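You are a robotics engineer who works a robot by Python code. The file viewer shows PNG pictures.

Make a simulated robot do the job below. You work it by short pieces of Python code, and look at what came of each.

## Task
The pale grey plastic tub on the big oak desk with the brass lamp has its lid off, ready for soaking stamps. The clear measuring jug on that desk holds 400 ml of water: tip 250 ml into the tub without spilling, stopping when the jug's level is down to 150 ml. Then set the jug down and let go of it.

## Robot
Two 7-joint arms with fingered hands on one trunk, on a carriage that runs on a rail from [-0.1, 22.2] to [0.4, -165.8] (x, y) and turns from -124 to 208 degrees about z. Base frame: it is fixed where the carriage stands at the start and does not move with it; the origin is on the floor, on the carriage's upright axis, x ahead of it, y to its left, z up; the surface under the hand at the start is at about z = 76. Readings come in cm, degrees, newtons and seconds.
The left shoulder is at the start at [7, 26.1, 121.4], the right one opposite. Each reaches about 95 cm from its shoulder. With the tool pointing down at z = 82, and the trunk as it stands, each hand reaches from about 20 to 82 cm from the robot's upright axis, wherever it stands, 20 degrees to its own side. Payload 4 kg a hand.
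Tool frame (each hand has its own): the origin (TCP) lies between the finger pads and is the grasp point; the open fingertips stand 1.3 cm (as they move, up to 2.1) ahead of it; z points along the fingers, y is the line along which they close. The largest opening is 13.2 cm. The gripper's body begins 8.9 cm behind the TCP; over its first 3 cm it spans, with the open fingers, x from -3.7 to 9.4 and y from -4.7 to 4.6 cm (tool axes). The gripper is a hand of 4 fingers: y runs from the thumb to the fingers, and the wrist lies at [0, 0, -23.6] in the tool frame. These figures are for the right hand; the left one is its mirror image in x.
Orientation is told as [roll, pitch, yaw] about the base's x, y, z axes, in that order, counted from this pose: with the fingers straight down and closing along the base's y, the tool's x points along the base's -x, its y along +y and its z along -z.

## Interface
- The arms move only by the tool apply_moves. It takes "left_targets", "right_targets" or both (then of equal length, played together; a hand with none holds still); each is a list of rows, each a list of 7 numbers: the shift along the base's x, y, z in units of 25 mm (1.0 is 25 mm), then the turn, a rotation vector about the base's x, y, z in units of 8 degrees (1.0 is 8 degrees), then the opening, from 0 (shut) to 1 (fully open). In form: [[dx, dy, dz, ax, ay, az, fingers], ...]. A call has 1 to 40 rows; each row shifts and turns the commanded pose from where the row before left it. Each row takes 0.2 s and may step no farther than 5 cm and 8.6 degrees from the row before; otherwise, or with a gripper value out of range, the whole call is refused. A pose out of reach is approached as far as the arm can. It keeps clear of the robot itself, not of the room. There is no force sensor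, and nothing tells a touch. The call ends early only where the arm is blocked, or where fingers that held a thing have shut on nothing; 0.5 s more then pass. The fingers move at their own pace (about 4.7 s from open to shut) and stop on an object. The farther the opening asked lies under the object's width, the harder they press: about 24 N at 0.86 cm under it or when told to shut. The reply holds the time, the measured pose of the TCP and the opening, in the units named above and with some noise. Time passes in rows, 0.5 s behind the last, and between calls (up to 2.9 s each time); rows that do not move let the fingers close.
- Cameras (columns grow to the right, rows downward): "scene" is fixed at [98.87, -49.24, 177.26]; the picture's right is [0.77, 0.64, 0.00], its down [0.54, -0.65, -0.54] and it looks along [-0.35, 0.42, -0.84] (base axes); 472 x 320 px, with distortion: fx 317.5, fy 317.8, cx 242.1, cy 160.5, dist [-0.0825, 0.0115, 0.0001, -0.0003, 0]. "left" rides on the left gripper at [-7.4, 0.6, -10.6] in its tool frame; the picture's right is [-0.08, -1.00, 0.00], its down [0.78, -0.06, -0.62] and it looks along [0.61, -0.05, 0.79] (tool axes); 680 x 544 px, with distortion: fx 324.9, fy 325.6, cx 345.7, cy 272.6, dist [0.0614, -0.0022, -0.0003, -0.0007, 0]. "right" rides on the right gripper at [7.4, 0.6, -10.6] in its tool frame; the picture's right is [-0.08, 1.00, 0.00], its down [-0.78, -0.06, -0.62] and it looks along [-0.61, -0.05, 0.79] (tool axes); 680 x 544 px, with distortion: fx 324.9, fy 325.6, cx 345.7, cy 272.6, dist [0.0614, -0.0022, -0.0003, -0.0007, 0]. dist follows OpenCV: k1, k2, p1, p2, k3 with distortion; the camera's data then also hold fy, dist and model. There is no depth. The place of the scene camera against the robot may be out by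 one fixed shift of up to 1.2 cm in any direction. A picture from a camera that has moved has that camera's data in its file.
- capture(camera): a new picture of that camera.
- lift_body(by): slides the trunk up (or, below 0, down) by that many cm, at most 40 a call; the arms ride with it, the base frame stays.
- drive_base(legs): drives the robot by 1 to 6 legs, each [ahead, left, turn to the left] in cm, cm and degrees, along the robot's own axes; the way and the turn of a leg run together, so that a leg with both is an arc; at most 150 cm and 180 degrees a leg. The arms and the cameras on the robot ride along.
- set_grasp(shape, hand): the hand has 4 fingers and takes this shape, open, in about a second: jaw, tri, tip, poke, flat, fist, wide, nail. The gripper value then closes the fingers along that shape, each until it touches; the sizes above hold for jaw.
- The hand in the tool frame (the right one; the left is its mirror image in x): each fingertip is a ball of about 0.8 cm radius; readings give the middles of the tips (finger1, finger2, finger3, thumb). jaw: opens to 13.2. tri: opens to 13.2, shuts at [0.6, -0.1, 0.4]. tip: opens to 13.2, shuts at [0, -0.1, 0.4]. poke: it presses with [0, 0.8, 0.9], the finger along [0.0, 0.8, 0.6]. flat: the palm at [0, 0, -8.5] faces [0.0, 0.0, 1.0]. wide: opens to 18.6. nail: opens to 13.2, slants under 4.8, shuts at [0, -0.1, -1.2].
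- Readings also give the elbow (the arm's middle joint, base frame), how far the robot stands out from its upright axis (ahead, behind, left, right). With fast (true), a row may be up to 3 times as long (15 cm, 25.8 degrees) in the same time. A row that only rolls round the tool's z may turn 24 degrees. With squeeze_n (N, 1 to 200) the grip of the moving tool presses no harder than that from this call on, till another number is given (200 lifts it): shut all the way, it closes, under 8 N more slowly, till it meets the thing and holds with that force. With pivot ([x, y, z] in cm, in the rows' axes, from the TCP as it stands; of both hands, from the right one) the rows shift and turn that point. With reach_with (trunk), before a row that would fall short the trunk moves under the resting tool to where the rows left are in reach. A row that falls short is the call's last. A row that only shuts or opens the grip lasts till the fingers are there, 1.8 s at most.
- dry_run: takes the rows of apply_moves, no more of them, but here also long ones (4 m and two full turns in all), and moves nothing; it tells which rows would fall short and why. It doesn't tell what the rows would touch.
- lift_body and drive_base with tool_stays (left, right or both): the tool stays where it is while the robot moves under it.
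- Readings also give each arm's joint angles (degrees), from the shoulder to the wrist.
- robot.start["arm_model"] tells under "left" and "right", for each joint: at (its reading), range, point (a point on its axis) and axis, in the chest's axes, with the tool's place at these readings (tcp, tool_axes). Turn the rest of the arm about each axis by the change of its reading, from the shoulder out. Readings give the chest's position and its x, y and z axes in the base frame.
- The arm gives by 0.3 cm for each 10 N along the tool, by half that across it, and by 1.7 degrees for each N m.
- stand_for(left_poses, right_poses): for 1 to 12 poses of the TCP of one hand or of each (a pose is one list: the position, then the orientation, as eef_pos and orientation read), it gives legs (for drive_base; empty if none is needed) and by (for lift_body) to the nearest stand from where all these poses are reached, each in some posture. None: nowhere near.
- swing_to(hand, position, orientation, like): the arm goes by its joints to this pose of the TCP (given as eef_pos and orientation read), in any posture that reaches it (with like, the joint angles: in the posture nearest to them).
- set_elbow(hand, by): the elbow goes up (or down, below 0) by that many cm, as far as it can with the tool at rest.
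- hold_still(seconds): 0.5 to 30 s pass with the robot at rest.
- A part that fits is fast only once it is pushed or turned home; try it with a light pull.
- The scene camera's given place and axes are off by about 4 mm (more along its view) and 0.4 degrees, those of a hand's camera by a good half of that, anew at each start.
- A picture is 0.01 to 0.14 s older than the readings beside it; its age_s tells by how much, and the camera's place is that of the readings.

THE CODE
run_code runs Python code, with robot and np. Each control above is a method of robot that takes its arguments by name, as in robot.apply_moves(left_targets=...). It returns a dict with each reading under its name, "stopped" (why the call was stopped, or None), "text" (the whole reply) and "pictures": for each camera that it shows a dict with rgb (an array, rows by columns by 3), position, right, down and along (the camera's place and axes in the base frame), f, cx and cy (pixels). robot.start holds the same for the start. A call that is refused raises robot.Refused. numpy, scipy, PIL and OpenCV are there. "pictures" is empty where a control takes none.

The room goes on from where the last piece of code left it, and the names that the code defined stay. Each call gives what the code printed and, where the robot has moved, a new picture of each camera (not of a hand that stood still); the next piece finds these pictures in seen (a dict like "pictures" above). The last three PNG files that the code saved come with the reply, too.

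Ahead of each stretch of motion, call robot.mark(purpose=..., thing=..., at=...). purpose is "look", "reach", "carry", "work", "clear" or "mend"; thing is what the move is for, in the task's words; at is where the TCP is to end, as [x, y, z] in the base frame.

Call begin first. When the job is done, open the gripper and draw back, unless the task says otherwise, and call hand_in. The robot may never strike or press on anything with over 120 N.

Request:
begin()

```text
The code runs in /workdir/runs/start0.
time_s: 0.0
left_eef_pos: [55.4, 20.23, 116.61]
left_orientation: [0.0, 0.0, 0.0]
left_gripper_width: 13.19
left_shape: jaw
left_fingertips: [[-2.3, 7.39, 0.55], [0.01, 7.39, 0.46], [2.36, 7.48, 0.43], [-0.04, -7.63, 0.45]]
left_joint angles: [105.7, 37.2, -83.8, 83.7, -78.9, 106.8, -41.1]
left_elbow: [37.24, 46.15, 130.19]
right_eef_pos: [42.82, -22.4, 117.1]
right_orientation: [0.1, -0.1, 0.0]
right_gripper_width: 13.22
right_shape: jaw
right_fingertips: [[2.33, 7.33, 0.52], [-0.01, 7.36, 0.47], [-2.28, 7.35, 0.55], [-0.02, -7.44, 0.51]]
right_joint angles: [107.3, 50.7, -71.3, 130.3, 120.1, -106.1, -4.2]
right_elbow: [31.58, -53.26, 130.19]
trunk travel left (down, up): [-69.1, 24.9]
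robot x, y, heading: [0.29, 0.27, -0.1]
stands out: [65.6, 21.8, 53.6, 186.9]
chest position: [-0.03, 0.04, 121.36]
chest axes: [[1.0, 0.0, 0.0], [0.0, 1.0, 0.0], [0.0, 0.0, 1.0]]
at 0 s; pictures: scene, right, left
```

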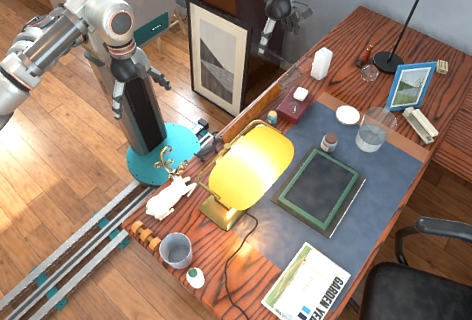

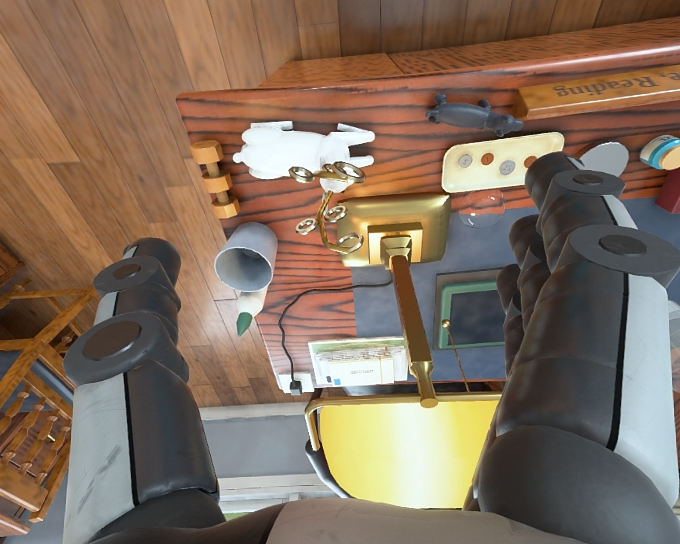

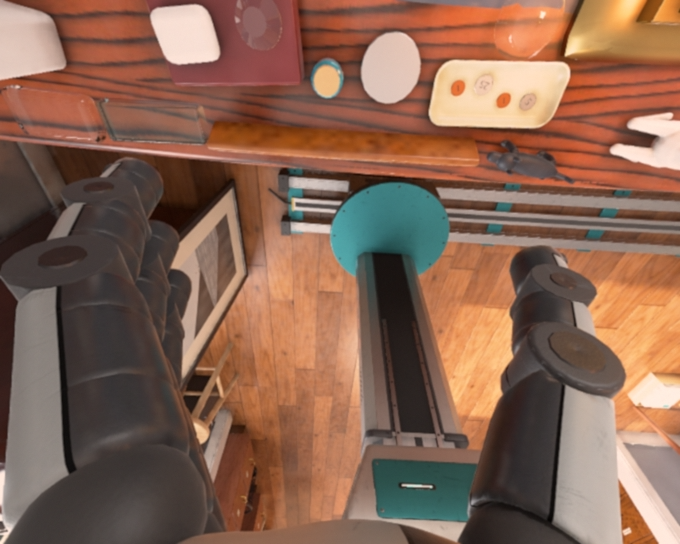

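```python
from PIL import Image
import cv2, json
S=robot.start
print(S.keys())
for k,p in S['pictures'].items():
    print(k,{a:(b if a!='rgb' else b.shape) for a,b in p.items()})
print(S['arm_model'])
def up(p,name,box=None,s=3):
    im=Image.fromarray(p['rgb'] if isinstance(p,dict) else p)
    if box: im=im.crop(box)
    im=im.resize((int(im.width*s),int(im.height*s)),Image.LANCZOS); im.save(name)
up(S['pictures']['scene'],'a.png',None,3)
up(S['pictures']['scene'],'b.png',(270,30,460,190),7)
```

```text
dict_keys(['stopped', 'text', 'time_s', 'left_eef_pos', 'left_orientation', 'left_gripper_width', 'left_shape', 'left_fingertips', 'left_joint angles', 'left_elbow', 'right_eef_pos', 'right_orientation', 'right_gripper_width', 'right_shape', 'right_fingertips', 'right_joint angles', 'right_elbow', 'trunk travel left (down, up)', 'robot x, y, heading', 'stands out', 'chest position', 'chest axes', 'pictures', 'arm_model'])
scene {'position': array([ 98.87, -49.24, 177.26]), 'right': array([0.7678, 0.6407, 0.    ]), 'down': array([ 0.5385, -0.6454, -0.5417]), 'along': array([-0.3471,  0.4159, -0.8406]), 'f': 317.5, 'cx': 242.1, 'cy': 160.5, 'fy': 317.8, 'dist': array([-0.0825,  0.0115,  0.0001, -0.0003,  0.    ]), 'model': 'radial', 'age_s': 0.035, 'rgb': (320, 472, 3)}
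right {'position': array([ 35.47, -21.98, 127.61]), 'right': array([0.0781, 0.9969, 0.0012]), 'down': array([ 0.7841, -0.0622,  0.6175]), 'along': array([ 0.6157, -0.0474, -0.7866]), 'f': 324.9, 'cx': 345.7, 'cy': 272.6, 'fy': 325.6, 'dist': array([ 0.0614, -0.0022, -0.0003, -0.0007,  0.    ]), 'model': 'radial', 'age_s': 0.028, 'rgb': (544, 680, 3)}
left {'position': array([ 62.73,  20.91, 127.38]), 'right': array([ 0.0764, -0.9971,  0.0013]), 'down': array([-0.7849, -0.0593,  0.6167]), 'along': array([-0.6148, -0.0481, -0.7872]), 'f': 324.9, 'cx': 345.7, 'cy': 272.6, 'fy': 325.6, 'dist': array([ 0.0614, -0.0022, -0.0003, -0.0007,  0.    ]), 'model': 'radial', 'age_s': 0.034, 'rgb': (544, 680, 3)}
{'left': {'at': [105.68, 37.17, -83.76, 83.69, -78.85, 106.81, -41.11], 'range': [[-66.0, 170.0], [-23.0, 147.0], [-147.0, 147.0], [2.0, 144.0], [-164.0, 164.0], [-115.0, 115.0], [-172.0, 172.0]], 'point': [[7.0, 18.79, 0.0], [7.0, 26.1, 0.0], [15.58, 32.85, 2.41], [37.3, 46.13, 8.86], [46.16, 40.66, 12.5], [55.44, 20.21, 18.99], [55.44, 20.21, 13.49]], 'axis': [[0.0, -1.0, 0.0], [-0.2703, 0.0, 0.9628], [-0.7672, -0.6042, -0.2154], [0.3319, -0.0866, -0.9393], [-0.6299, 0.7209, -0.289], [0.7531, 0.6579, -0.0003], [0.0003, 0.0001, 1.0]], 'slides': [False, False, False, False, False, False, False], 'tcp': [55.43, 20.2, -4.64], 'tool_axes': [[-1.0, -0.0005, 0.0003], [-0.0005, 1.0, -0.0001], [-0.0003, -0.0001, -1.0]]}, 'right': {'at': [107.28, 50.69, -71.34, 130.32, 120.11, -106.09, -4.17], 'range': [[-66.0, 170.0], [-23.0, 147.0], [-147.0, 147.0], [2.0, 144.0], [-164.0, 164.0], [-115.0, 115.0], [-172.0, 172.0]], 'point': [[7.0, -18.8, 0.0], [7.0, -26.11, 0.0], [13.76, -34.75, 2.1], [31.43, -53.05, 8.65], [34.84, -43.55, 13.09], [42.87, -22.5, 19.32], [42.87, -22.5, 13.82]], 'axis':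 [[0.0, -1.0, 0.0], [0.297, 0.0, -0.9549], [0.6049, -0.7738, 0.1882], [-0.5178, -0.2026, 0.8312], [0.0699, 0.9583, 0.2772], [0.9974, -0.0727, 0.0], [0.0, 0.0, -1.0]], 'slides': [False, False, False, False, False, False, False], 'tcp': [42.87, -22.5, -4.32], 'tool_axes': [[-1.0, 0.0, 0.0], [0.0, 1.0, 0.0], [0.0, 0.0, -1.0]]}}
at 0 s; pictures: a.png, b.png
```

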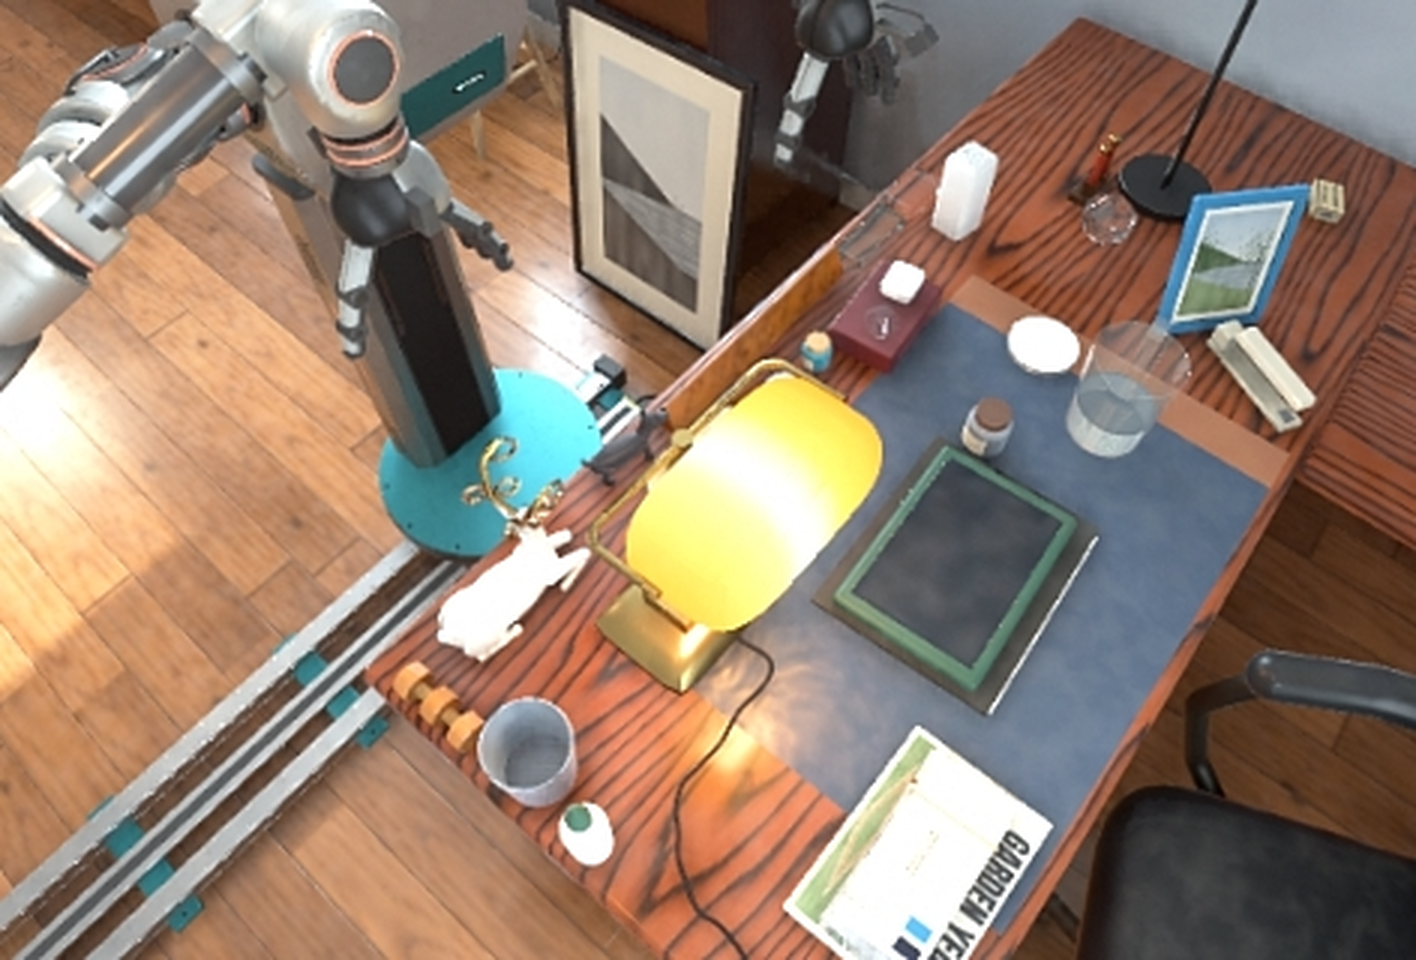

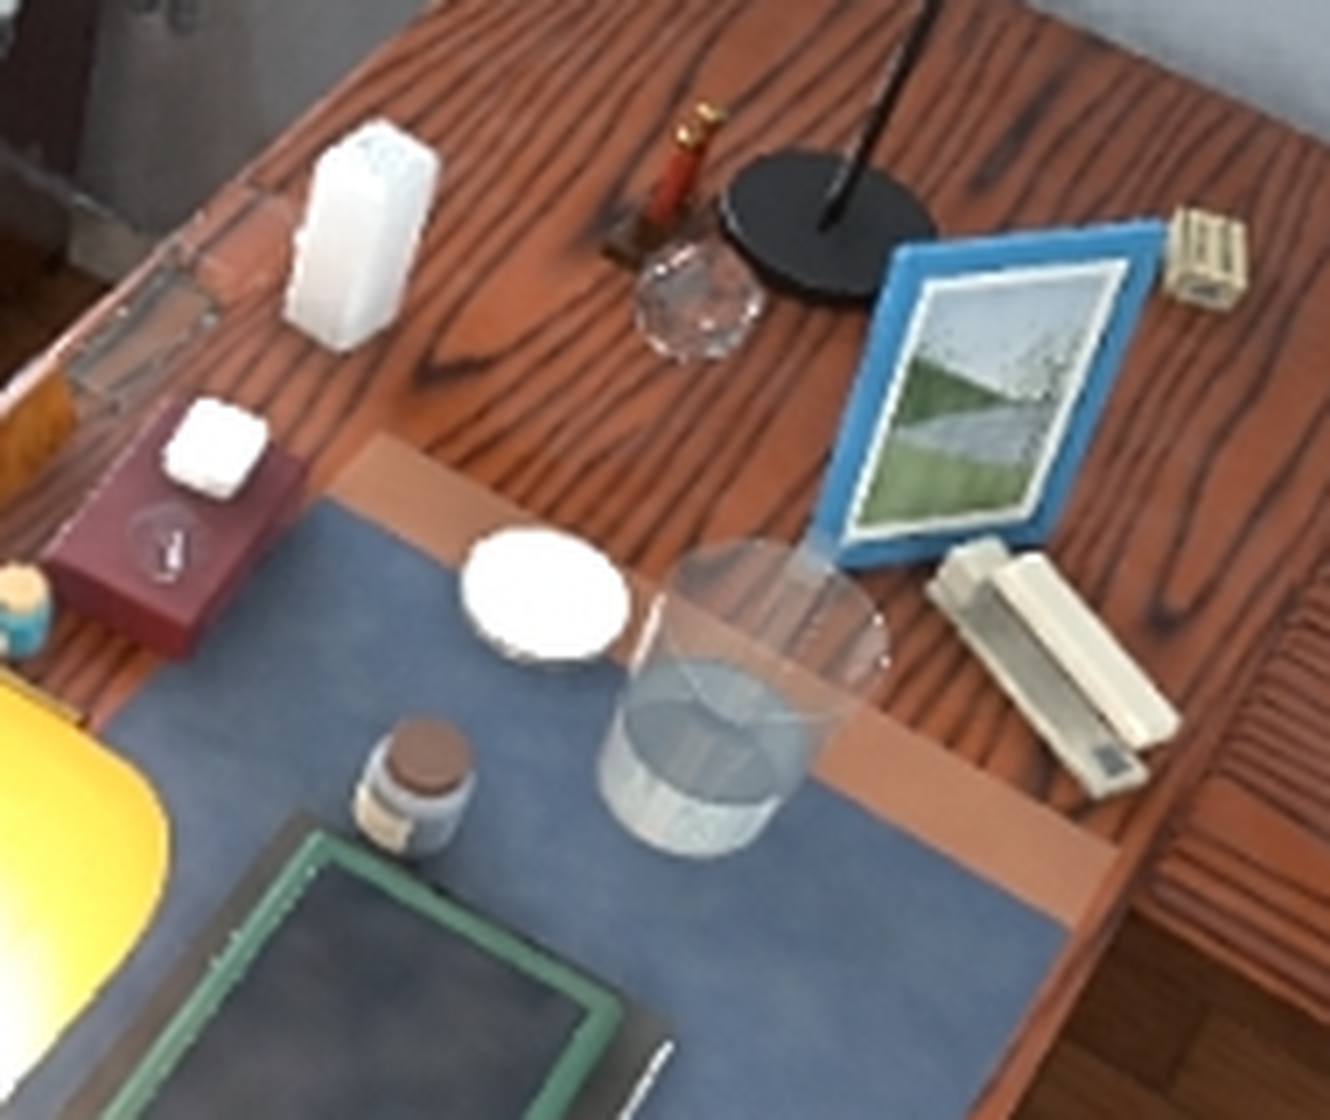

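```python
def K(p): return np.array([[p['f'],0,p['cx']],[0,p['fy'],p['cy']],[0,0,1.]])
def ray(p,u,v):
    n=cv2.undistortPoints(np.array([[[u,v]]],float),K(p),np.array(p['dist']))[0,0]
    d=n[0]*np.array(p['right'])+n[1]*np.array(p['down'])+np.array(p['along'])
    return np.array(p['position'],float),d/np.linalg.norm(d)
def onz(p,u,v,z):
    o,d=ray(p,u,v); return o+d*(z-o[2])/d[2]
def proj(p,X):
    X=np.atleast_2d(np.array(X,float))-np.array(p['position'])
    c=np.stack([X@np.array(p['right']),X@np.array(p['down']),X@np.array(p['along'])],1)
    return cv2.projectPoints(c,np.zeros(3),np.zeros(3),K(p),np.array(p['dist']))[0][:,0]
def tri(*obs):
    A=np.zeros((3,3));b=np.zeros(3);L=[]
    for p,u,v in obs:
        o,d=ray(p,u,v);M=np.eye(3)-np.outer(d,d);A+=M;b+=M@o;L.append((o,M))
    X=np.linalg.solve(A,b); return X,[round(float(np.linalg.norm(M@(X-o))),2) for o,M in L]
P0=S['pictures'];sc=P0['scene'];r0=P0['right'];l0=P0['left']
np.set_printoptions(precision=2,suppress=True)
up(r0,'a.png',(170,100,400,350),5)
up(sc,'b.png',(110,190,240,300),9)
up(l0,'c.png',(0,0,680,220),2.2)
print(tri((sc,176,249),(r0,243,270)))
print('corner',tri((sc,121,224),(r0,176,95)))
print('jug',onz(sc,368,140,76))
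print('lid',onz(l0,390,67,77),onz(sc,348,115,77))
```

```text
(array([ 66.04, -40.41,  86.4 ]), [0.33, 0.33])
corner (array([ 42.75, -45.33,  77.53]), [0.05, 0.05])
jug [89.61 40.77 76.  ]
lid [57.52 14.67 77.  ] [77.02 46.2  77.  ]
at 0 s; pictures: a.png, b.png, c.png
```

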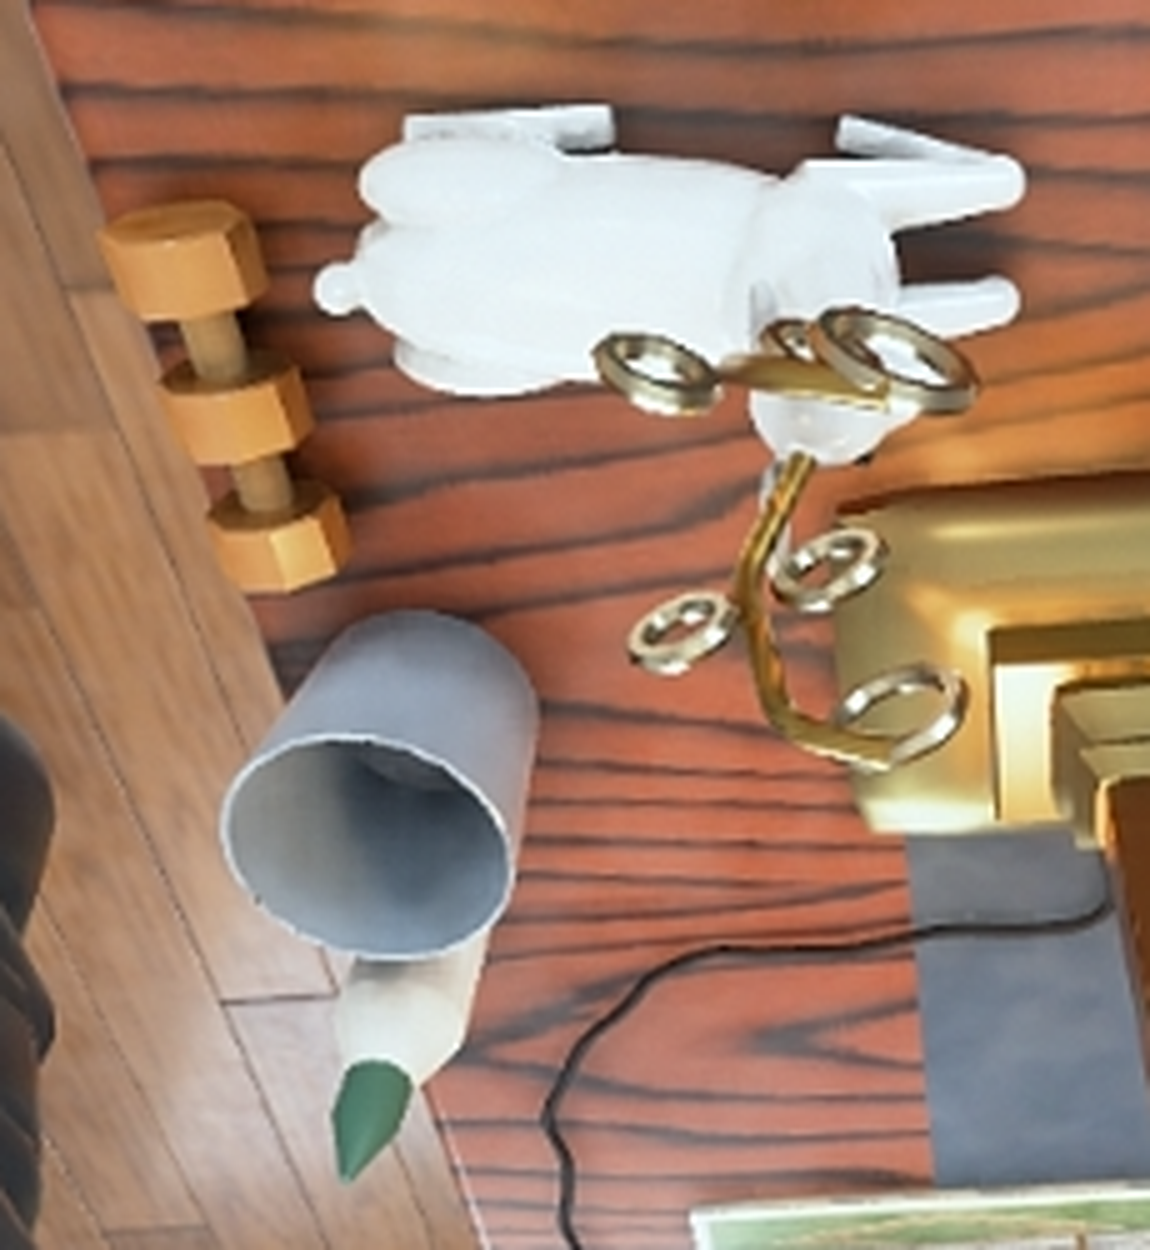

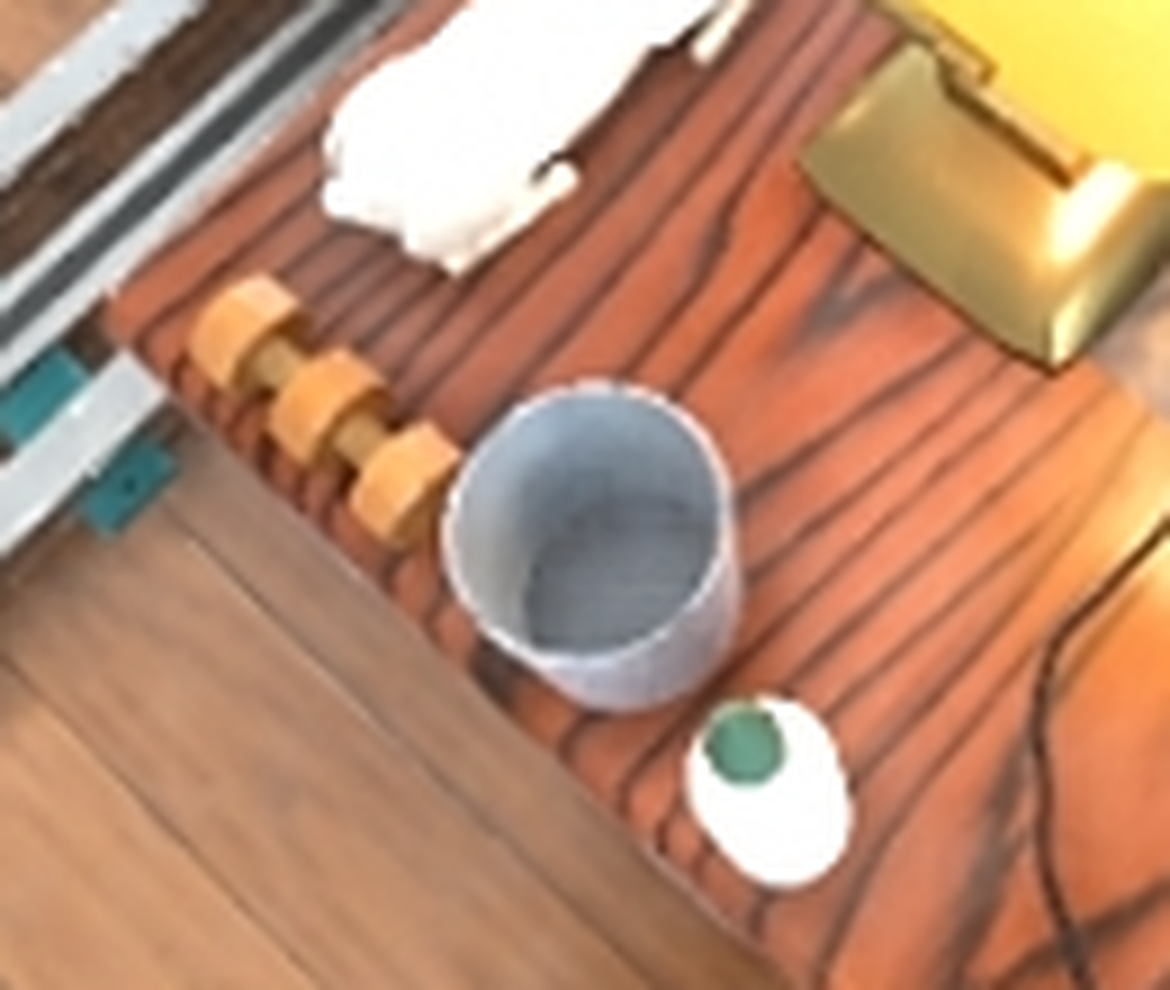

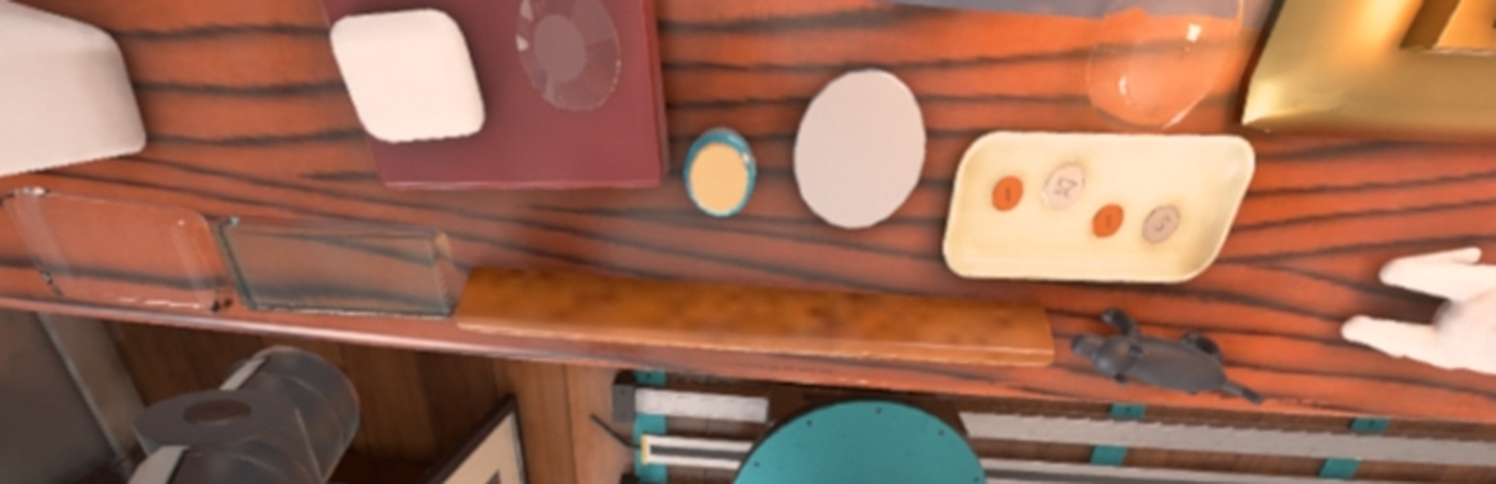

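```python
def cap(cam,n=1):
    ps=[robot.capture(camera=cam) for i in range(n)]
    p=dict(ps[-1]['pictures'][cam]); p['rgbf']=np.mean([q['pictures'][cam]['rgb'].astype(float) for q in ps],0)
    p['rgb']=p['rgbf'].round().astype(np.uint8)
    for k in ['position','right','down','along']: p[k]=np.mean([q['pictures'][cam][k] for q in ps],0)
    p['t']=ps[-1].get('time_s')
    return p
sc=cap('scene',12); print(sc['t'])
def up2(p,name,box,s,lo=None,hi=None):
    a=p['rgbf'] if 'rgbf' in p else p['rgb'].astype(float)
    a=a[box[1]:box[3],box[0]:box[2]]
    a=cv2.resize(a,None,fx=s,fy=s,interpolation=cv2.INTER_CUBIC)
    lo=np.percentile(a,1) if lo is None else lo; hi=np.percentile(a,99) if hi is None else hi
    a=np.clip((a-lo)/(hi-lo)*255,0,255).astype(np.uint8); Image.fromarray(a).save(name); return a
up2(sc,'a.png',(345,95,410,160),16,60,220)
r0=cap('right',4)
up(r0,'b.png',None,2)
```

```text
None
at 0 s; pictures: a.png, b.png
```

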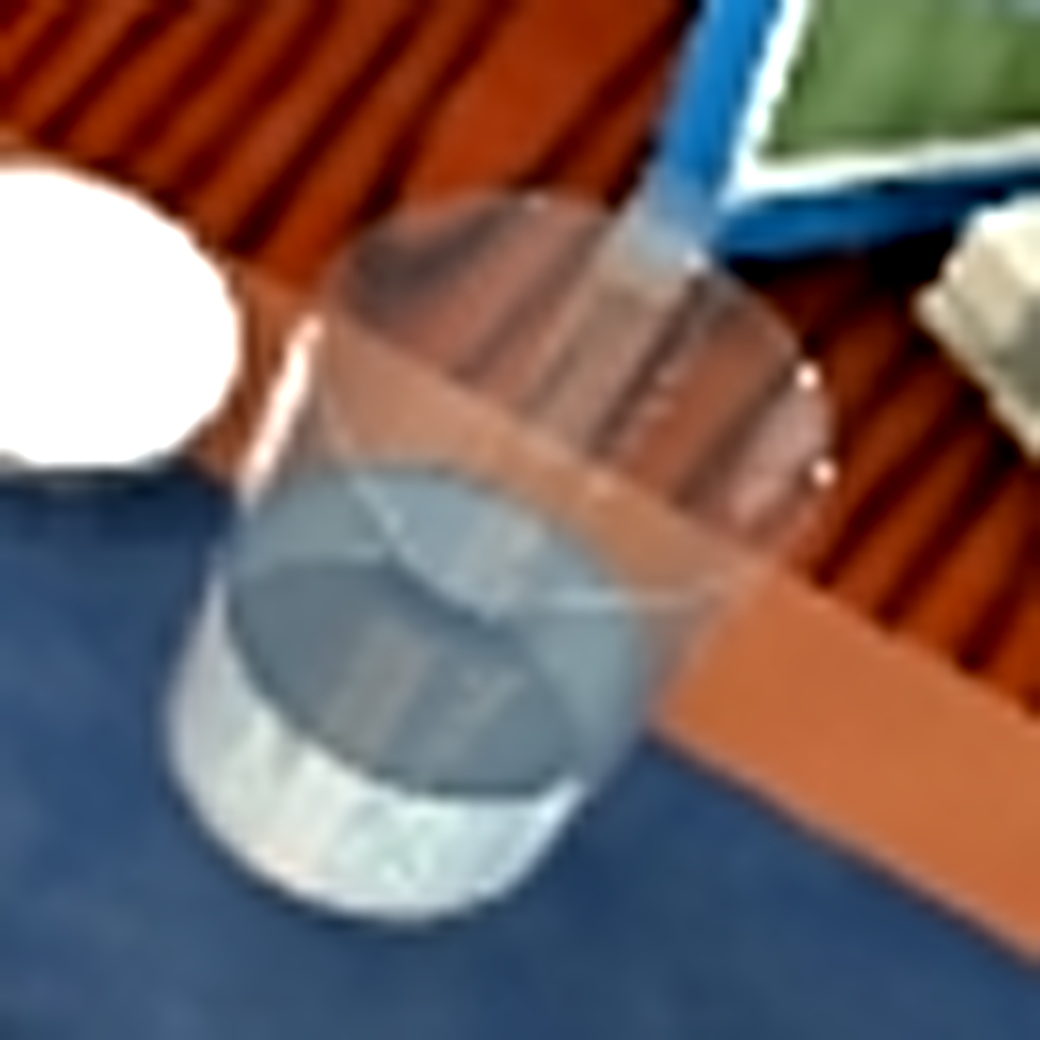

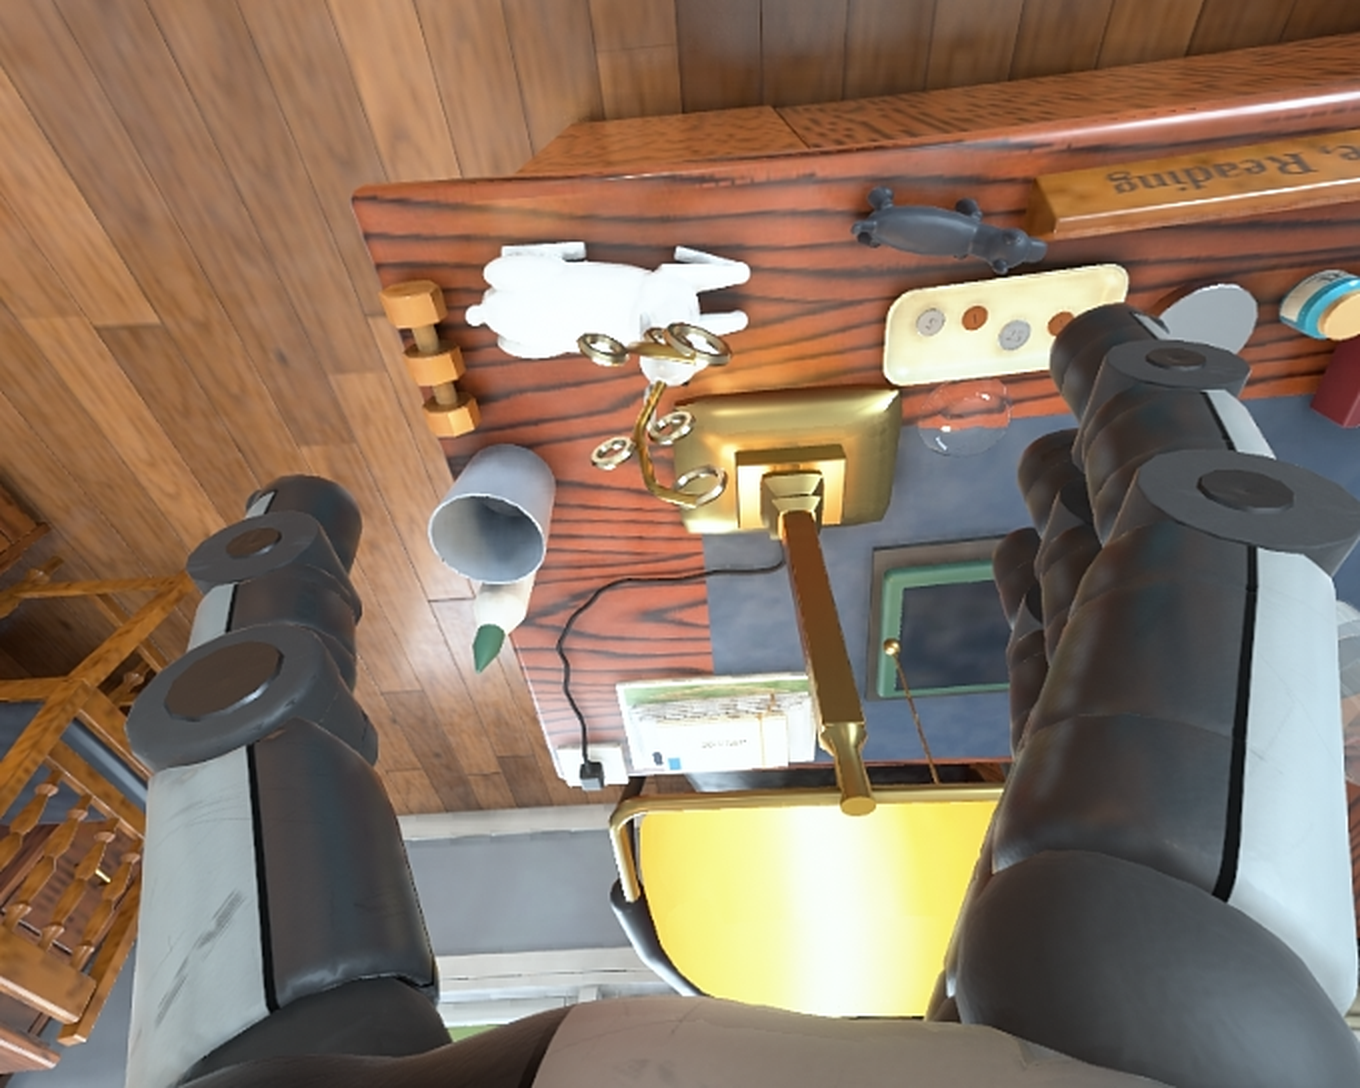

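```python
l0=cap('left',4)
from scipy.optimize import least_squares
def Z(pts,box,s): return [((u+0.5)/s-0.5+box[0],(v+0.5)/s-0.5+box[1]) for u,v in pts]
def circ(p,pts,z):
    X=np.array([onz(p,u,v,z)[:2] for u,v in pts])
    r=least_squares(lambda a:np.linalg.norm(X-a[:2],axis=1)-a[2],[*X.mean(0),5]); return r.x,round(r.fun.std(),2)
B=(345,95)
base=Z([(168,720),(190,800),(260,875),(340,910),(420,918),(490,895)],B,16)
rim=Z([(325,300),(380,228),(450,198),(530,190),(620,215),(760,315),(810,380),(832,450),(805,530),(740,585),(640,602),(390,515),(335,420)],B,16)
wat=Z([(228,580),(260,505),(330,470),(420,468),(520,505),(600,570),(645,660),(630,740),(570,785),(480,798),(380,778),(290,720),(240,640)],B,16)
for z in (76,76.5):print('base',z,circ(sc,base,z))
for z in (80,81,82):print('wat',z,circ(sc,wat,z))
for z in (88,89,90,91,92):print('rim',z,circ(sc,rim,z),onz(sc,*Z([(490,615)],B,16)[0],z),onz(sc,*Z([(680,195)],B,16)[0],z-1))
# tub
tr=Z([(225,830),(250,770),(330,738),(420,752),(490,810),(512,870),(490,925),(410,958),(320,945),(250,895)],(170,100),5)
ts=Z([(445,525),(470,450),(530,398),(605,383),(680,410),(727,490),(715,570),(660,635),(570,660),(490,625)],(110,190),9)
for z in (85,86,86.5,87,88): print('tub',z,circ(r0,tr,z),circ(sc,ts,z))
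s3=lambda u,v:(sc,(u+.5)/3-.5,(v+.5)/3-.5); r2=lambda u,v:(r0,(u+.5)/2-.5,(v+.5)/2-.5)
print('glue tip',tri(s3(576,815),r2(478,672)))
print('lamp knob',tri(s3(682,437),r2(857,805)))
print('lamp frame corner',tri(s3(594,530),r2(618,812)))
print('lamp frame pivot',tri(s3(655,592),r2(630,897)))
print('lamp base corner',tri(s3(682,692),r2(688,532)),tri(s3(598,623),r2(675,405)))
print('deer tail',tri(s3(441,637),r2(475,316)))
print('ring',tri(s3(475,495),r2(602,348)),tri(s3(503,448),r2(698,343)),tri(s3(520,525),r2(612,453)),tri(s3(550,495),r2(700,486)))
print('toy',tri(s3(412,678),r2(410,310)),tri(s3(462,727),r2(450,420)))
print('pot',tri(s3(817,343),(l0,327,80)))
print('white on book',tri(s3(903,278),(l0,184,33)))
print('book corner',tri(s3(829,329),(l0,300,84)))
print('jar',onz(sc,*s3(985,440)[1:],76),[onz(sc,*s3(994,412)[1:],z) for z in (81,82,83)])
print('dish',onz(sc,348,115,78))
print('white tall',onz(sc,*s3(957,222)[1:],76),[onz(sc,*s3(974,156)[1:],z) for z in (86,88,90)])
print('frame',onz(sc,*s3(1168,333)[1:],76),onz(sc,*s3(1258,320)[1:],76))
print('black lamp',onz(sc,*s3(1165,187)[1:],78))
print('desk far',onz(sc,*s3(1082,18)[1:],76),'floor pic',onz(sc,*s3(580,275)[1:],0),onz(sc,*s3(715,350)[1:],0))
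print('tablet',[onz(sc,*s3(*q)[1:],79) for q in [(945,447),(1077,518),(975,685),(835,595)]])
```

```text
base 76 (array([89.76, 39.57,  4.77]), np.float64(0.02))
base 76.5 (array([89.8 , 39.14,  4.74]), np.float64(0.02))
wat 80 (array([89.73, 40.91,  5.12]), np.float64(0.1))
wat 81 (array([89.82, 39.98,  5.06]), np.float64(0.1))
wat 82 (array([89.92, 39.05,  5.01]), np.float64(0.1))
rim 88 (array([89.71, 41.89,  6.09]), np.float64(0.16)) [91.26 34.68 88.  ] [88.91 50.54 87.  ]
rim 89 (array([89.82, 40.87,  6.03]), np.float64(0.16)) [91.34 33.74 89.  ] [89.02 49.43 88.  ]
rim 90 (array([89.92, 39.85,  5.96]), np.float64(0.16)) [91.43 32.8  90.  ] [89.13 48.33 89.  ]
rim 91 (array([90.02, 38.83,  5.89]), np.float64(0.15)) [91.51 31.86 91.  ] [89.24 47.22 90.  ]
rim 92 (array([90.12, 37.81,  5.82]), np.float64(0.15)) [91.6  30.92 92.  ] [89.35 46.12 91.  ]
tub 85 (array([ 67.05, -41.27,   4.6 ]), np.float64(0.04)) (array([ 64.99, -39.8 ,   4.68]), np.float64(0.06))
tub 86 (array([ 66.31, -40.82,   4.49]), np.float64(0.04)) (array([ 65.35, -39.9 ,   4.63]), np.float64(0.06))
tub 86.5 (array([ 65.94, -40.59,   4.44]), np.float64(0.04)) (array([ 65.54, -39.95,   4.6 ]), np.float64(0.06))
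tub 87 (array([ 65.57, -40.36,   4.38]), np.float64(0.04)) (array([ 65.72, -40.  ,   4.58]), np.float64(0.06))
tub 88 (array([ 64.83, -39.91,   4.28]), np.float64(0.04)) (array([ 66.09, -40.11,   4.53]), np.float64(0.06))
glue tip (array([ 75.47, -42.42,  91.63]), [0.28, 0.28])
lamp knob (array([ 65.46, -15.81, 110.6 ]), [0.56, 0.56])
lamp frame corner (array([ 65.7 , -27.29, 110.3 ]), [0.73, 0.73])
lamp frame pivot (array([ 73.48, -28.04, 110.69]), [0.39, 0.39])
lamp base corner (array([ 71.76, -24.8 ,  79.33]), [0.34, 0.34]) (array([ 59.09, -24.76,  79.1 ]), [0.4, 0.4])
deer tail (array([ 49.37, -37.53,  83.7 ]), [0.05, 0.05])
ring (array([ 47.18, -27.  ,  96.93]), [0.22, 0.22]) (array([ 46.53, -22.18,  99.04]), [0.37, 0.37]) (array([ 53.08, -26.97,  97.  ]), [0.7, 0.7]) (array([ 54.13, -22.8 ,  98.85]), [0.19, 0.19])
toy (array([ 49.4 , -42.51,  81.57]), [0.03, 0.03]) (array([ 57.64, -42.53,  81.64]), [0.11, 0.11])
pot (array([55.52, 22.25, 82.32]), [0.79, 0.79])
white on book (array([58.84, 36.44, 85.81]), [0.67, 0.67])
book corner (array([54.92, 25.56, 81.87]), [0.65, 0.65])
jar [78.75 27.59 76.  ] [array([78.34, 28.31, 81.  ]), array([78.55, 27.5 , 82.  ]), array([78.77, 26.69, 83.  ])]
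dish [77.24 45.24 78.  ]
white tall [53.64 60.76 76.  ] [array([52.36, 63.97, 86.  ]), array([53.38, 61.49, 88.  ]), array([54.4 , 59.01, 90.  ])]
frame [89.37 61.14 76.  ] [98.72 72.55 76.  ]
black lamp [75.67 87.95 78.  ]
desk far [ 41.35 126.71  76.  ] floor pic [-44.61  63.09   0.  ] [-1.2 66.   0. ]
tablet [array([76.  , 21.09, 79.  ]), array([94.12, 22.61, 79.  ]), array([95.78, -3.46, 79.  ]), array([77.54, -4.47, 79.  ])]
at 0 s; pictures: none, as the robot has not moved
```

```python
l22=lambda u,v:(l0,(u+.5)/2.2-.5,(v+.5)/2.2-.5)
print('coins',tri(r2(930,322),l22(1161,223)),tri(r2(974,318),l22(1108,220)),tri(r2(1014,335),l22(1063,186)))
print('mag',tri(s3(785,908),r2(616,684)),tri(s3(918,728),r2(808,674)))
print('lid',tri(r2(1208,322),l22(860,148)))
print('plate',tri(r2(1030,176),l22(1055,365)))
from scipy.spatial.transform import Rotation as Rot
AM=S['arm_model']
def fk(hand,q):
    m=AM[hand];R=np.eye(3);t=np.zeros(3);pts=[]
    for i in range(7):
        p=np.array(m['point'][i]);a=np.array(m['axis'][i]);a=a/np.linalg.norm(a)
        pts.append(R@p+t)
        Ri=Rot.from_rotvec(a*np.radians(q[i]-m['at'][i])).as_matrix()
        t=t+R@(p-Ri@p);R=R@Ri
    return R@np.array(m['tcp'])+t,R@np.array(m['tool_axes']).T,np.array(pts)
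R0=np.diag([-1.,1,-1])
def Rori(o): return Rot.from_euler('xyz',o,degrees=True).as_matrix()@R0
def oriR(R): return Rot.from_matrix(R@R0.T).as_euler('xyz',degrees=True)
def Rz(a): return Rot.from_euler('z',a,degrees=True).as_matrix()
for h in AM:
    pts=np.array(AM[h]['point']);print(np.linalg.norm(pts[3]-pts[1]),np.linalg.norm(pts[5]-pts[3]))
for q4 in (2,10,20,30,40,60):
    q=list(AM['left']['at']);q[3]=q4;_,_,pts=fk('left',q);print(q4,np.linalg.norm(pts[5]-pts[1]))
up(l0,'a.png',None,2)
for uv in [(0,590),(190,575),(100,680),(0,790),(140,830),(0,1050),(40,530)]:
    print(uv,[onz(*r2(*uv),z) for z in (0,45,90)])
```

```text
coins (array([54.8 , -4.85, 76.65]), [0.06, 0.06]) (array([54.8 , -1.55, 76.64]), [0.07, 0.07]) (array([56.43,  1.83, 76.57]), [0.1, 0.1])
mag (array([ 93.7 , -34.85,  78.33]), [0.43, 0.43]) (array([ 93.51, -12.37,  78.8 ]), [0.97, 0.97])
lid (array([57.07, 14.94, 77.46]), [0.58, 0.58])
plate (array([45.76, -0.59, 77.86]), [0.45, 0.45])
37.38703652337264 33.21931516452439
37.38196089024758 34.32236879937047
2 70.57363055304714
10 70.28460585165739
20 69.44400821305484
30 68.07707083663047
40 66.19433110193008
60 60.94347894620765
(0, 590) [array([ 135.76, -201.29,    0.  ]), array([ 100.39, -138.06,   45.  ]), array([ 65.03, -74.83,  90.  ])]
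(190, 575) [array([ 134.74, -155.2 ,    0.  ]), array([  99.74, -108.22,   45.  ]), array([ 64.73, -61.24,  90.  ])]
(100, 680) [array([ 170.03, -199.26,    0.  ]), array([ 122.58, -136.75,   45.  ]), array([ 75.13, -74.23,  90.  ])]
(0, 790) [array([ 217.48, -259.82,    0.  ]), array([ 153.3 , -175.95,   45.  ]), array([ 89.11, -92.08,  90.  ])]
(140, 830) [array([ 246.77, -233.35,    0.  ]), array([ 172.26, -158.81,   45.  ]), array([ 97.75, -84.27,  90.  ])]
(0, 1050) [array([ 439.07, -414.36,    0.  ]), array([ 296.75, -275.99,   45.  ]), array([ 154.42, -137.62,   90.  ])]
(40, 530) [array([ 118.84, -180.1 ,    0.  ]), array([  89.44, -124.34,   45.  ]), array([ 60.04, -68.58,  90.  ])]
at 0 s; pictures: a.png
```

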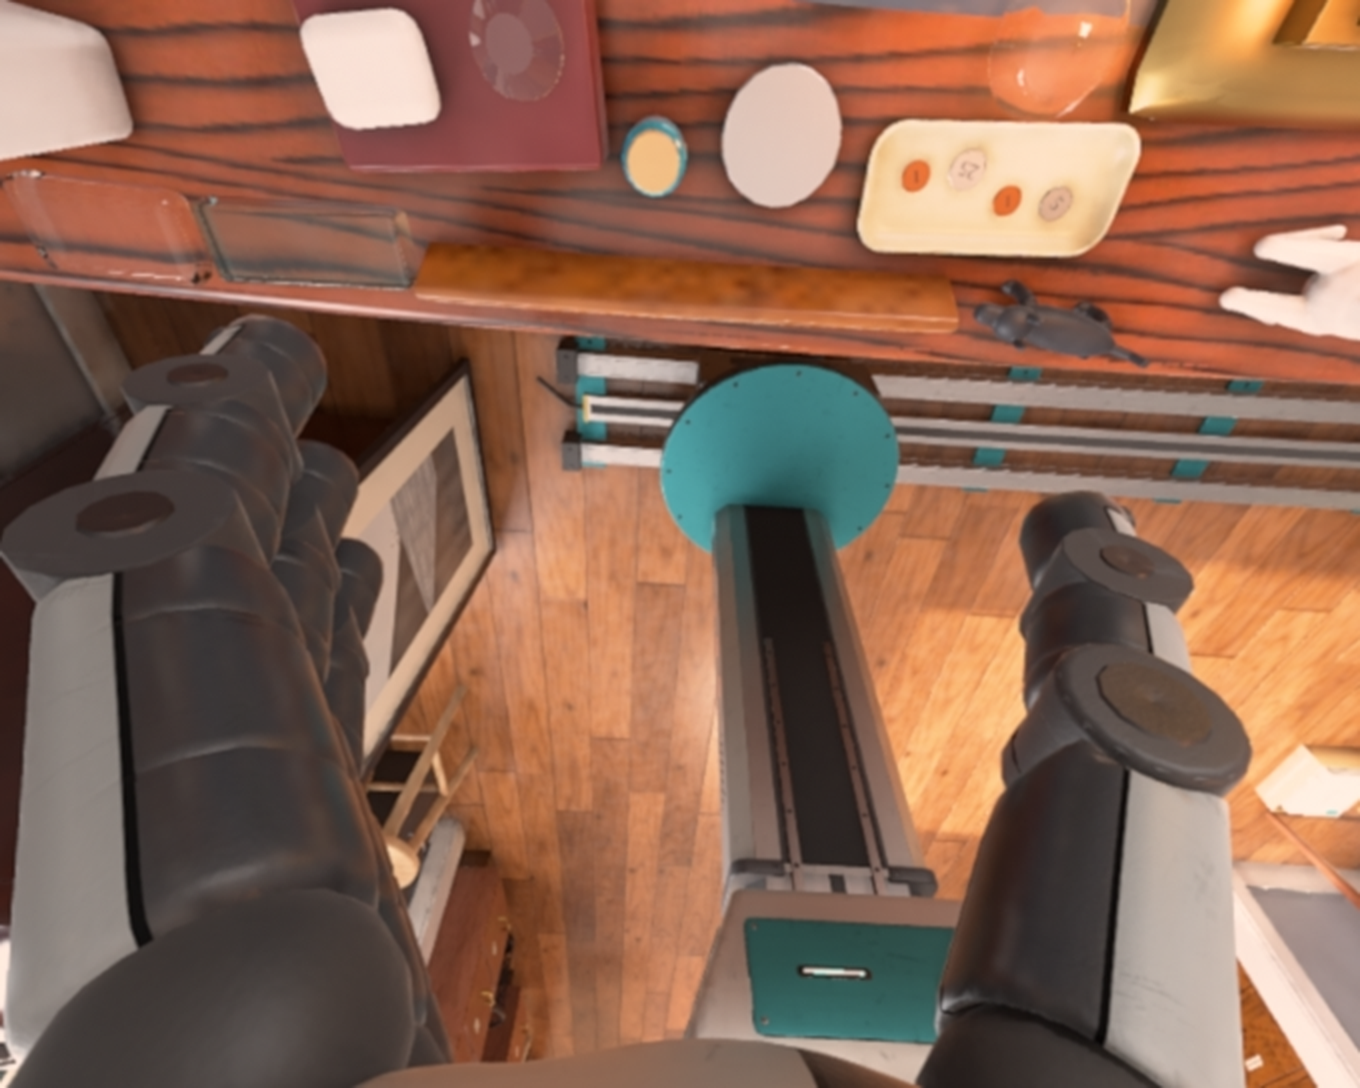

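```python
from scipy.spatial.transform import Slerp
def Rtool(a,p):
    a,p=np.radians([a,p]);z=np.array([np.cos(p)*np.cos(a),np.cos(p)*np.sin(a),-np.sin(p)]);y=np.array([-np.sin(a),np.cos(a),0]);return np.stack([np.cross(y,z),y,z],1)
def rows_from(poses,g):
    rows=[]
    for (p0,Ra),(p1,Rb) in zip(poses[:-1],poses[1:]):
        rv=np.degrees(Rot.from_matrix(Rb@Ra.T).as_rotvec())
        rows.append([*map(float,(np.array(p1)-p0)/2.5),*map(float,rv/8),float(g)])
    return rows
def ease(n,a=0.3):
    t=(np.arange(n)+.5)/n; v=np.minimum(1,np.minimum(t,1-t)/a); v=np.sin(v*np.pi/2); return np.r_[0,np.cumsum(v)]/v.sum()
def line(A,Bp,n,a=0.3):
    s=np.clip(ease(n,a),0,1);sl=Slerp([0,1],Rot.from_matrix([A[1],Bp[1]]))
    return [(np.array(A[0])*(1-t)+np.array(Bp[0])*t,sl(t).as_matrix()) for t in s]
def pose(r,h='left'): return np.array(r[h+'_eef_pos'],float),Rori(r[h+'_orientation'])
cur=pose(S)
J=np.array([89.8,39.5,76.3])
Rg=Rtool(30,16); G=(J+[0,0,8.2],Rg)
PRE=(np.array([76,31.5,96.]),Rg)
d=robot.dry_run(left_targets=rows_from(line(cur,PRE,14)+line(PRE,G,8)[1:],1)); print(d['text'] if isinstance(d,dict) else d)
Rj=Rz(-82); T_in_j=(Rj.T@(G[0]-J),Rj.T@Rg)
LIP=np.array([7.2,0,14])
def pourpose(lip,s,th,Tj=None):
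    Tj=Tj or T_in_j
    R=Rz(s)@Rot.from_euler('y',th,degrees=True).as_matrix(); o=np.array(lip)-R@LIP
    return o+R@Tj[0],R@Tj[1]
PP=[pourpose([63,-40.5,z],3,th) for th,z in [(0,102),(30,97),(55,92),(75,89.5),(82,89)]]
for p,R in PP: print(p,oriR(R),'wrist',p-23.6*R[:,2],'cam',p+R@[-7.4,.6,-10.6])
print(robot.stand_for(left_poses=[[*map(float,p),*map(float,oriR(R))] for p,R in PP]))
```

```text
every row is in reach
left fingertips at the last pose, as now bent (base frame): [[87.1, 46.5, 86.7], [86.6, 46.2, 84.5], [86.0, 45.8, 82.3], [94.0, 33.1, 84.5]]
[ 55.81 -40.88  96.2 ] [  0. -74. 115.] wrist [ 65.4  -61.44 102.71] cam [ 58.71 -48.52 106.24]
[ 53.88 -40.98  95.58] [ 82.79 -62.14  36.16] wrist [ 65.58 -61.43  96.96] cam [ 61.45 -48.37 103.02]
[ 54.13 -40.96  94.57] [100.22 -39.49  22.34] wrist [ 65.42 -61.44  91.34] cam [ 64.18 -48.23  98.28]
[ 55.54 -40.89  94.95] [107.16 -20.4   18.82] wrist [ 65.12 -61.45  88.43] cam [ 66.28 -48.12  95.14]
[ 56.26 -40.85  95.32] [109.12 -13.65  18.25] wrist [ 64.98 -61.46  87.81] cam [ 66.94 -48.09  94.25]
{'stopped': None, 'text': 'legs: [[0.11, -44.76, 0.0], [0.0, 0.0, -60.0]]\nby: 0.0', 'legs': [[0.11, -44.76, 0.0], [0.0, 0.0, -60.0]], 'by': 0.0, 'pictures': {}}
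at 0 s; pictures: scene
```

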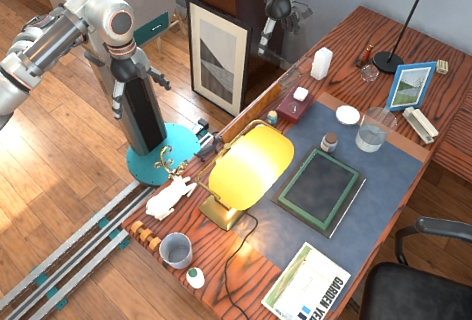

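```python
RNG=np.array(AM['left']['range'])
def ik(p,R,q0,stand=(0,0,0,121.36),w=0.004,elbow=None):
    Rb=Rz(stand[2]);o=np.array([stand[0],stand[1],stand[3]]);pc=Rb.T@(p-o);Rc=Rb.T@R
    def f(q):
        t,Rq,pts=fk('left',q)
        e=[] if elbow is None else [0.05*(pts[3][2]+o[2]-elbow)]
        return np.r_[t-pc,Rot.from_matrix(Rq@Rc.T).as_rotvec()*30,w*(q-q0),e]
    r=least_squares(f,np.clip(q0,RNG[:,0]+.1,RNG[:,1]-.1),bounds=(RNG[:,0],RNG[:,1]))
    pts=fk('left',r.x)[2]@Rb.T+o
    return r.x,np.linalg.norm(r.fun[:6]),pts
def follow(ps,q,stand=(0,0,0,121.36),**k):
    e=0
    for p,R in ps:
        q,er,pts=ik(p,R,q,stand,**k);e=max(e,er)
    return q,e,pts
q=np.array(S['left_joint angles'])
q,e,pts=follow(line(cur,PRE,14),q);print(q,e,pts[3],pts[5])
q,e,pts=follow(line(PRE,G,8),q);print(q,e,pts[3],pts[5])
CAR=(np.array([42,50,114.]),Rtool(70,16))
path0=line(cur,PRE,1)+line(PRE,G,1)[1:]+line(G,CAR,4)[1:]
qc,e,pts=follow(line(G,CAR,14),q);print(qc,e,pts[3],pts[5])
for st in [(0,-95,0,121.36),(0,-105,0,121.36),(0,-105,0,106),(0,-115,0,106),(0,-100,-25,121.36),(0,-112,-25,121.36),(0,-112,-25,110),(0,-100,-45,121.36),(0,-115,-45,121.36)]:
    rel=lambda P:(Rz(st[2]).T@(P[0]-[st[0],st[1],st[3]-121.36]),Rz(st[2]).T@P[1])
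    ps=line(CAR,rel(PP[0]),10)
    for a,b in zip(PP[:-1],PP[1:]): ps+=line(rel(a),rel(b),3)[1:]
    q,e,pts=follow(ps,qc); pts=pts@Rz(st[2]).T+[st[0],st[1],st[3]-121.36]
    print(st,q.round(),round(e,2),pts[3])
    try: print('   ',robot.dry_run(left_targets=rows_from(path0+ps[1:],1))['text'][:260].split('left fingertips')[0])
    except Exception as ex: print(ex)
```

```text
[  92.2    31.27 -114.63   90.33 -164.     82.14   22.27] 0.0019365361008918645 [ 40.34  43.01 121.34] [ 56.32  20.15 102.52]
[  74.29   10.41 -116.4    22.93 -164.     39.58   20.71] 0.002884080296815069 [ 42.39  30.08 109.97] [70.12 28.15 91.02]
[ 144.6    49.22 -147.    134.72 -121.81  115.     45.26] 1.413891039886889 [ 23.98  53.2  140.73] [ 34.94  28.43 121.36]
(0, -95, 0, 121.36) [  66.    7. -147.    2. -131.  115.  -55.] 4.03 [ 39.93 -66.32 103.85]
    left hand would fall short: row 6, 7, 8, 9, 19, 20, 21, 22, 23, 24, 25, 26, 27, 28 (row 6: joint 3, 6 at its end (1 is at the shoulder); short by 2.2 cm and 2.0 degrees; another posture of the arm reaches the last pose; with reach_with the robot looks for a pl
(0, -105, 0, 121.36) [  75.   21. -147.   25. -131.  113.  -45.] 1.45 [ 40.64 -67.35 109.84]
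    left hand would fall short: row 6, 7, 8, 9 (row 6: joint 3, 6 at its end (1 is at the shoulder); short by 2.2 cm and 2.0 degrees; another posture of the arm reaches the last pose; with reach_with the robot looks for a place from which the rows are in reach)
le
(0, -105, 0, 106) [  94.   27. -147.   38. -137.  115.  -53.] 4.54 [ 41.19 -63.77 105.84]
    left hand would fall short: row 6, 7, 8, 9, 10, 18, 19, 20, 21, 22, 23, 24, 25, 26, 27, 28 (row 6: joint 3, 6 at its end (1 is at the shoulder); short by 2.2 cm and 2.0 degrees; another posture of the arm reaches the last pose; with reach_with the robot looks 
(0, -115, 0, 106) [  96.   35. -147.   42. -143.  111.  -52.] 1.65 [ 38.49 -68.76 106.87]
    left hand would fall short: row 6, 7, 8, 9, 10 (row 6: joint 3, 6 at its end (1 is at the shoulder); short by 2.2 cm and 2.0 degrees; another posture of the arm reaches the last pose; with reach_with the robot looks for a place from which the rows are in reach
(0, -100, -25, 121.36) [  77.   55. -147.   49. -123.  115.  -27.] 7.78 [ 49.5  -61.7  113.87]
    left hand would fall short: row 6, 7, 8, 9, 10, 11, 12, 13, 14, 15, 16, 17, 18, 19, 20, 21, 22, 23, 24, 25, 26, 27, 28 (row 6: joint 3, 6 at its end (1 is at the shoulder); short by 2.2 cm and 2.0 degrees; another posture of the arm reaches the last pose; with
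(0, -112, -25, 121.36) [  68.   69. -122.   49. -148.  114.  -36.] 8.35 [ 44.56 -66.77 113.82]
    left hand would fall short: row 6, 7, 8, 9, 10, 11, 12, 13, 14, 15, 16, 17, 18, 19, 20, 21, 22, 23, 24, 25, 26, 27, 28 (row 6: joint 3, 6 at its end (1 is at the shoulder); short by 2.2 cm and 2.0 degrees; another posture of the arm reaches the last pose; with
(0, -112, -25, 110) [  99.   73. -147.   55. -150.  115.  -44.] 10.73 [ 43.89 -64.95 109.39]
    left hand would fall short: row 6, 7, 8, 9, 10, 11, 12, 13, 14, 15, 16, 17, 18, 19, 20, 21, 22, 23, 24, 25, 26, 27, 28 (row 6: joint 3, 6 at its end (1 is at the shoulder); short by 2.2 cm and 2.0 degrees; another posture of the arm reaches the last pose; with
(0, -100, -45, 121.36) [ -66.   95.   -6.   70. -122.  115.  -15.] 15.87 [ 52.48 -63.05 119.73]
    left hand would fall short: row 6, 7, 8, 9, 10, 11, 12, 13, 14, 15, 16, 17, 18, 19, 20, 21, 22, 23, 24, 25, 26, 27, 28 (row 6: joint 3, 6 at its end (1 is at the shoulder); short by 2.2 cm and 2.0 degrees; another posture of the arm reaches the last pose; with
(0, -115, -45, 121.36) [   9.   83.  -92.   39. -124.   94.  -28.] 14.12 [ 50.08 -76.49 113.54]
    left hand would fall short: row 6, 7, 8, 9, 10, 11, 12, 13, 14, 15, 16, 17, 18, 19, 20, 21, 22, 23, 24, 25, 26, 27, 28 (row 6: joint 3, 6 at its end (1 is at the shoulder); short by 2.2 cm and 2.0 degrees; another posture of the arm reaches the last pose; with
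at 0 s; pictures: scene
```

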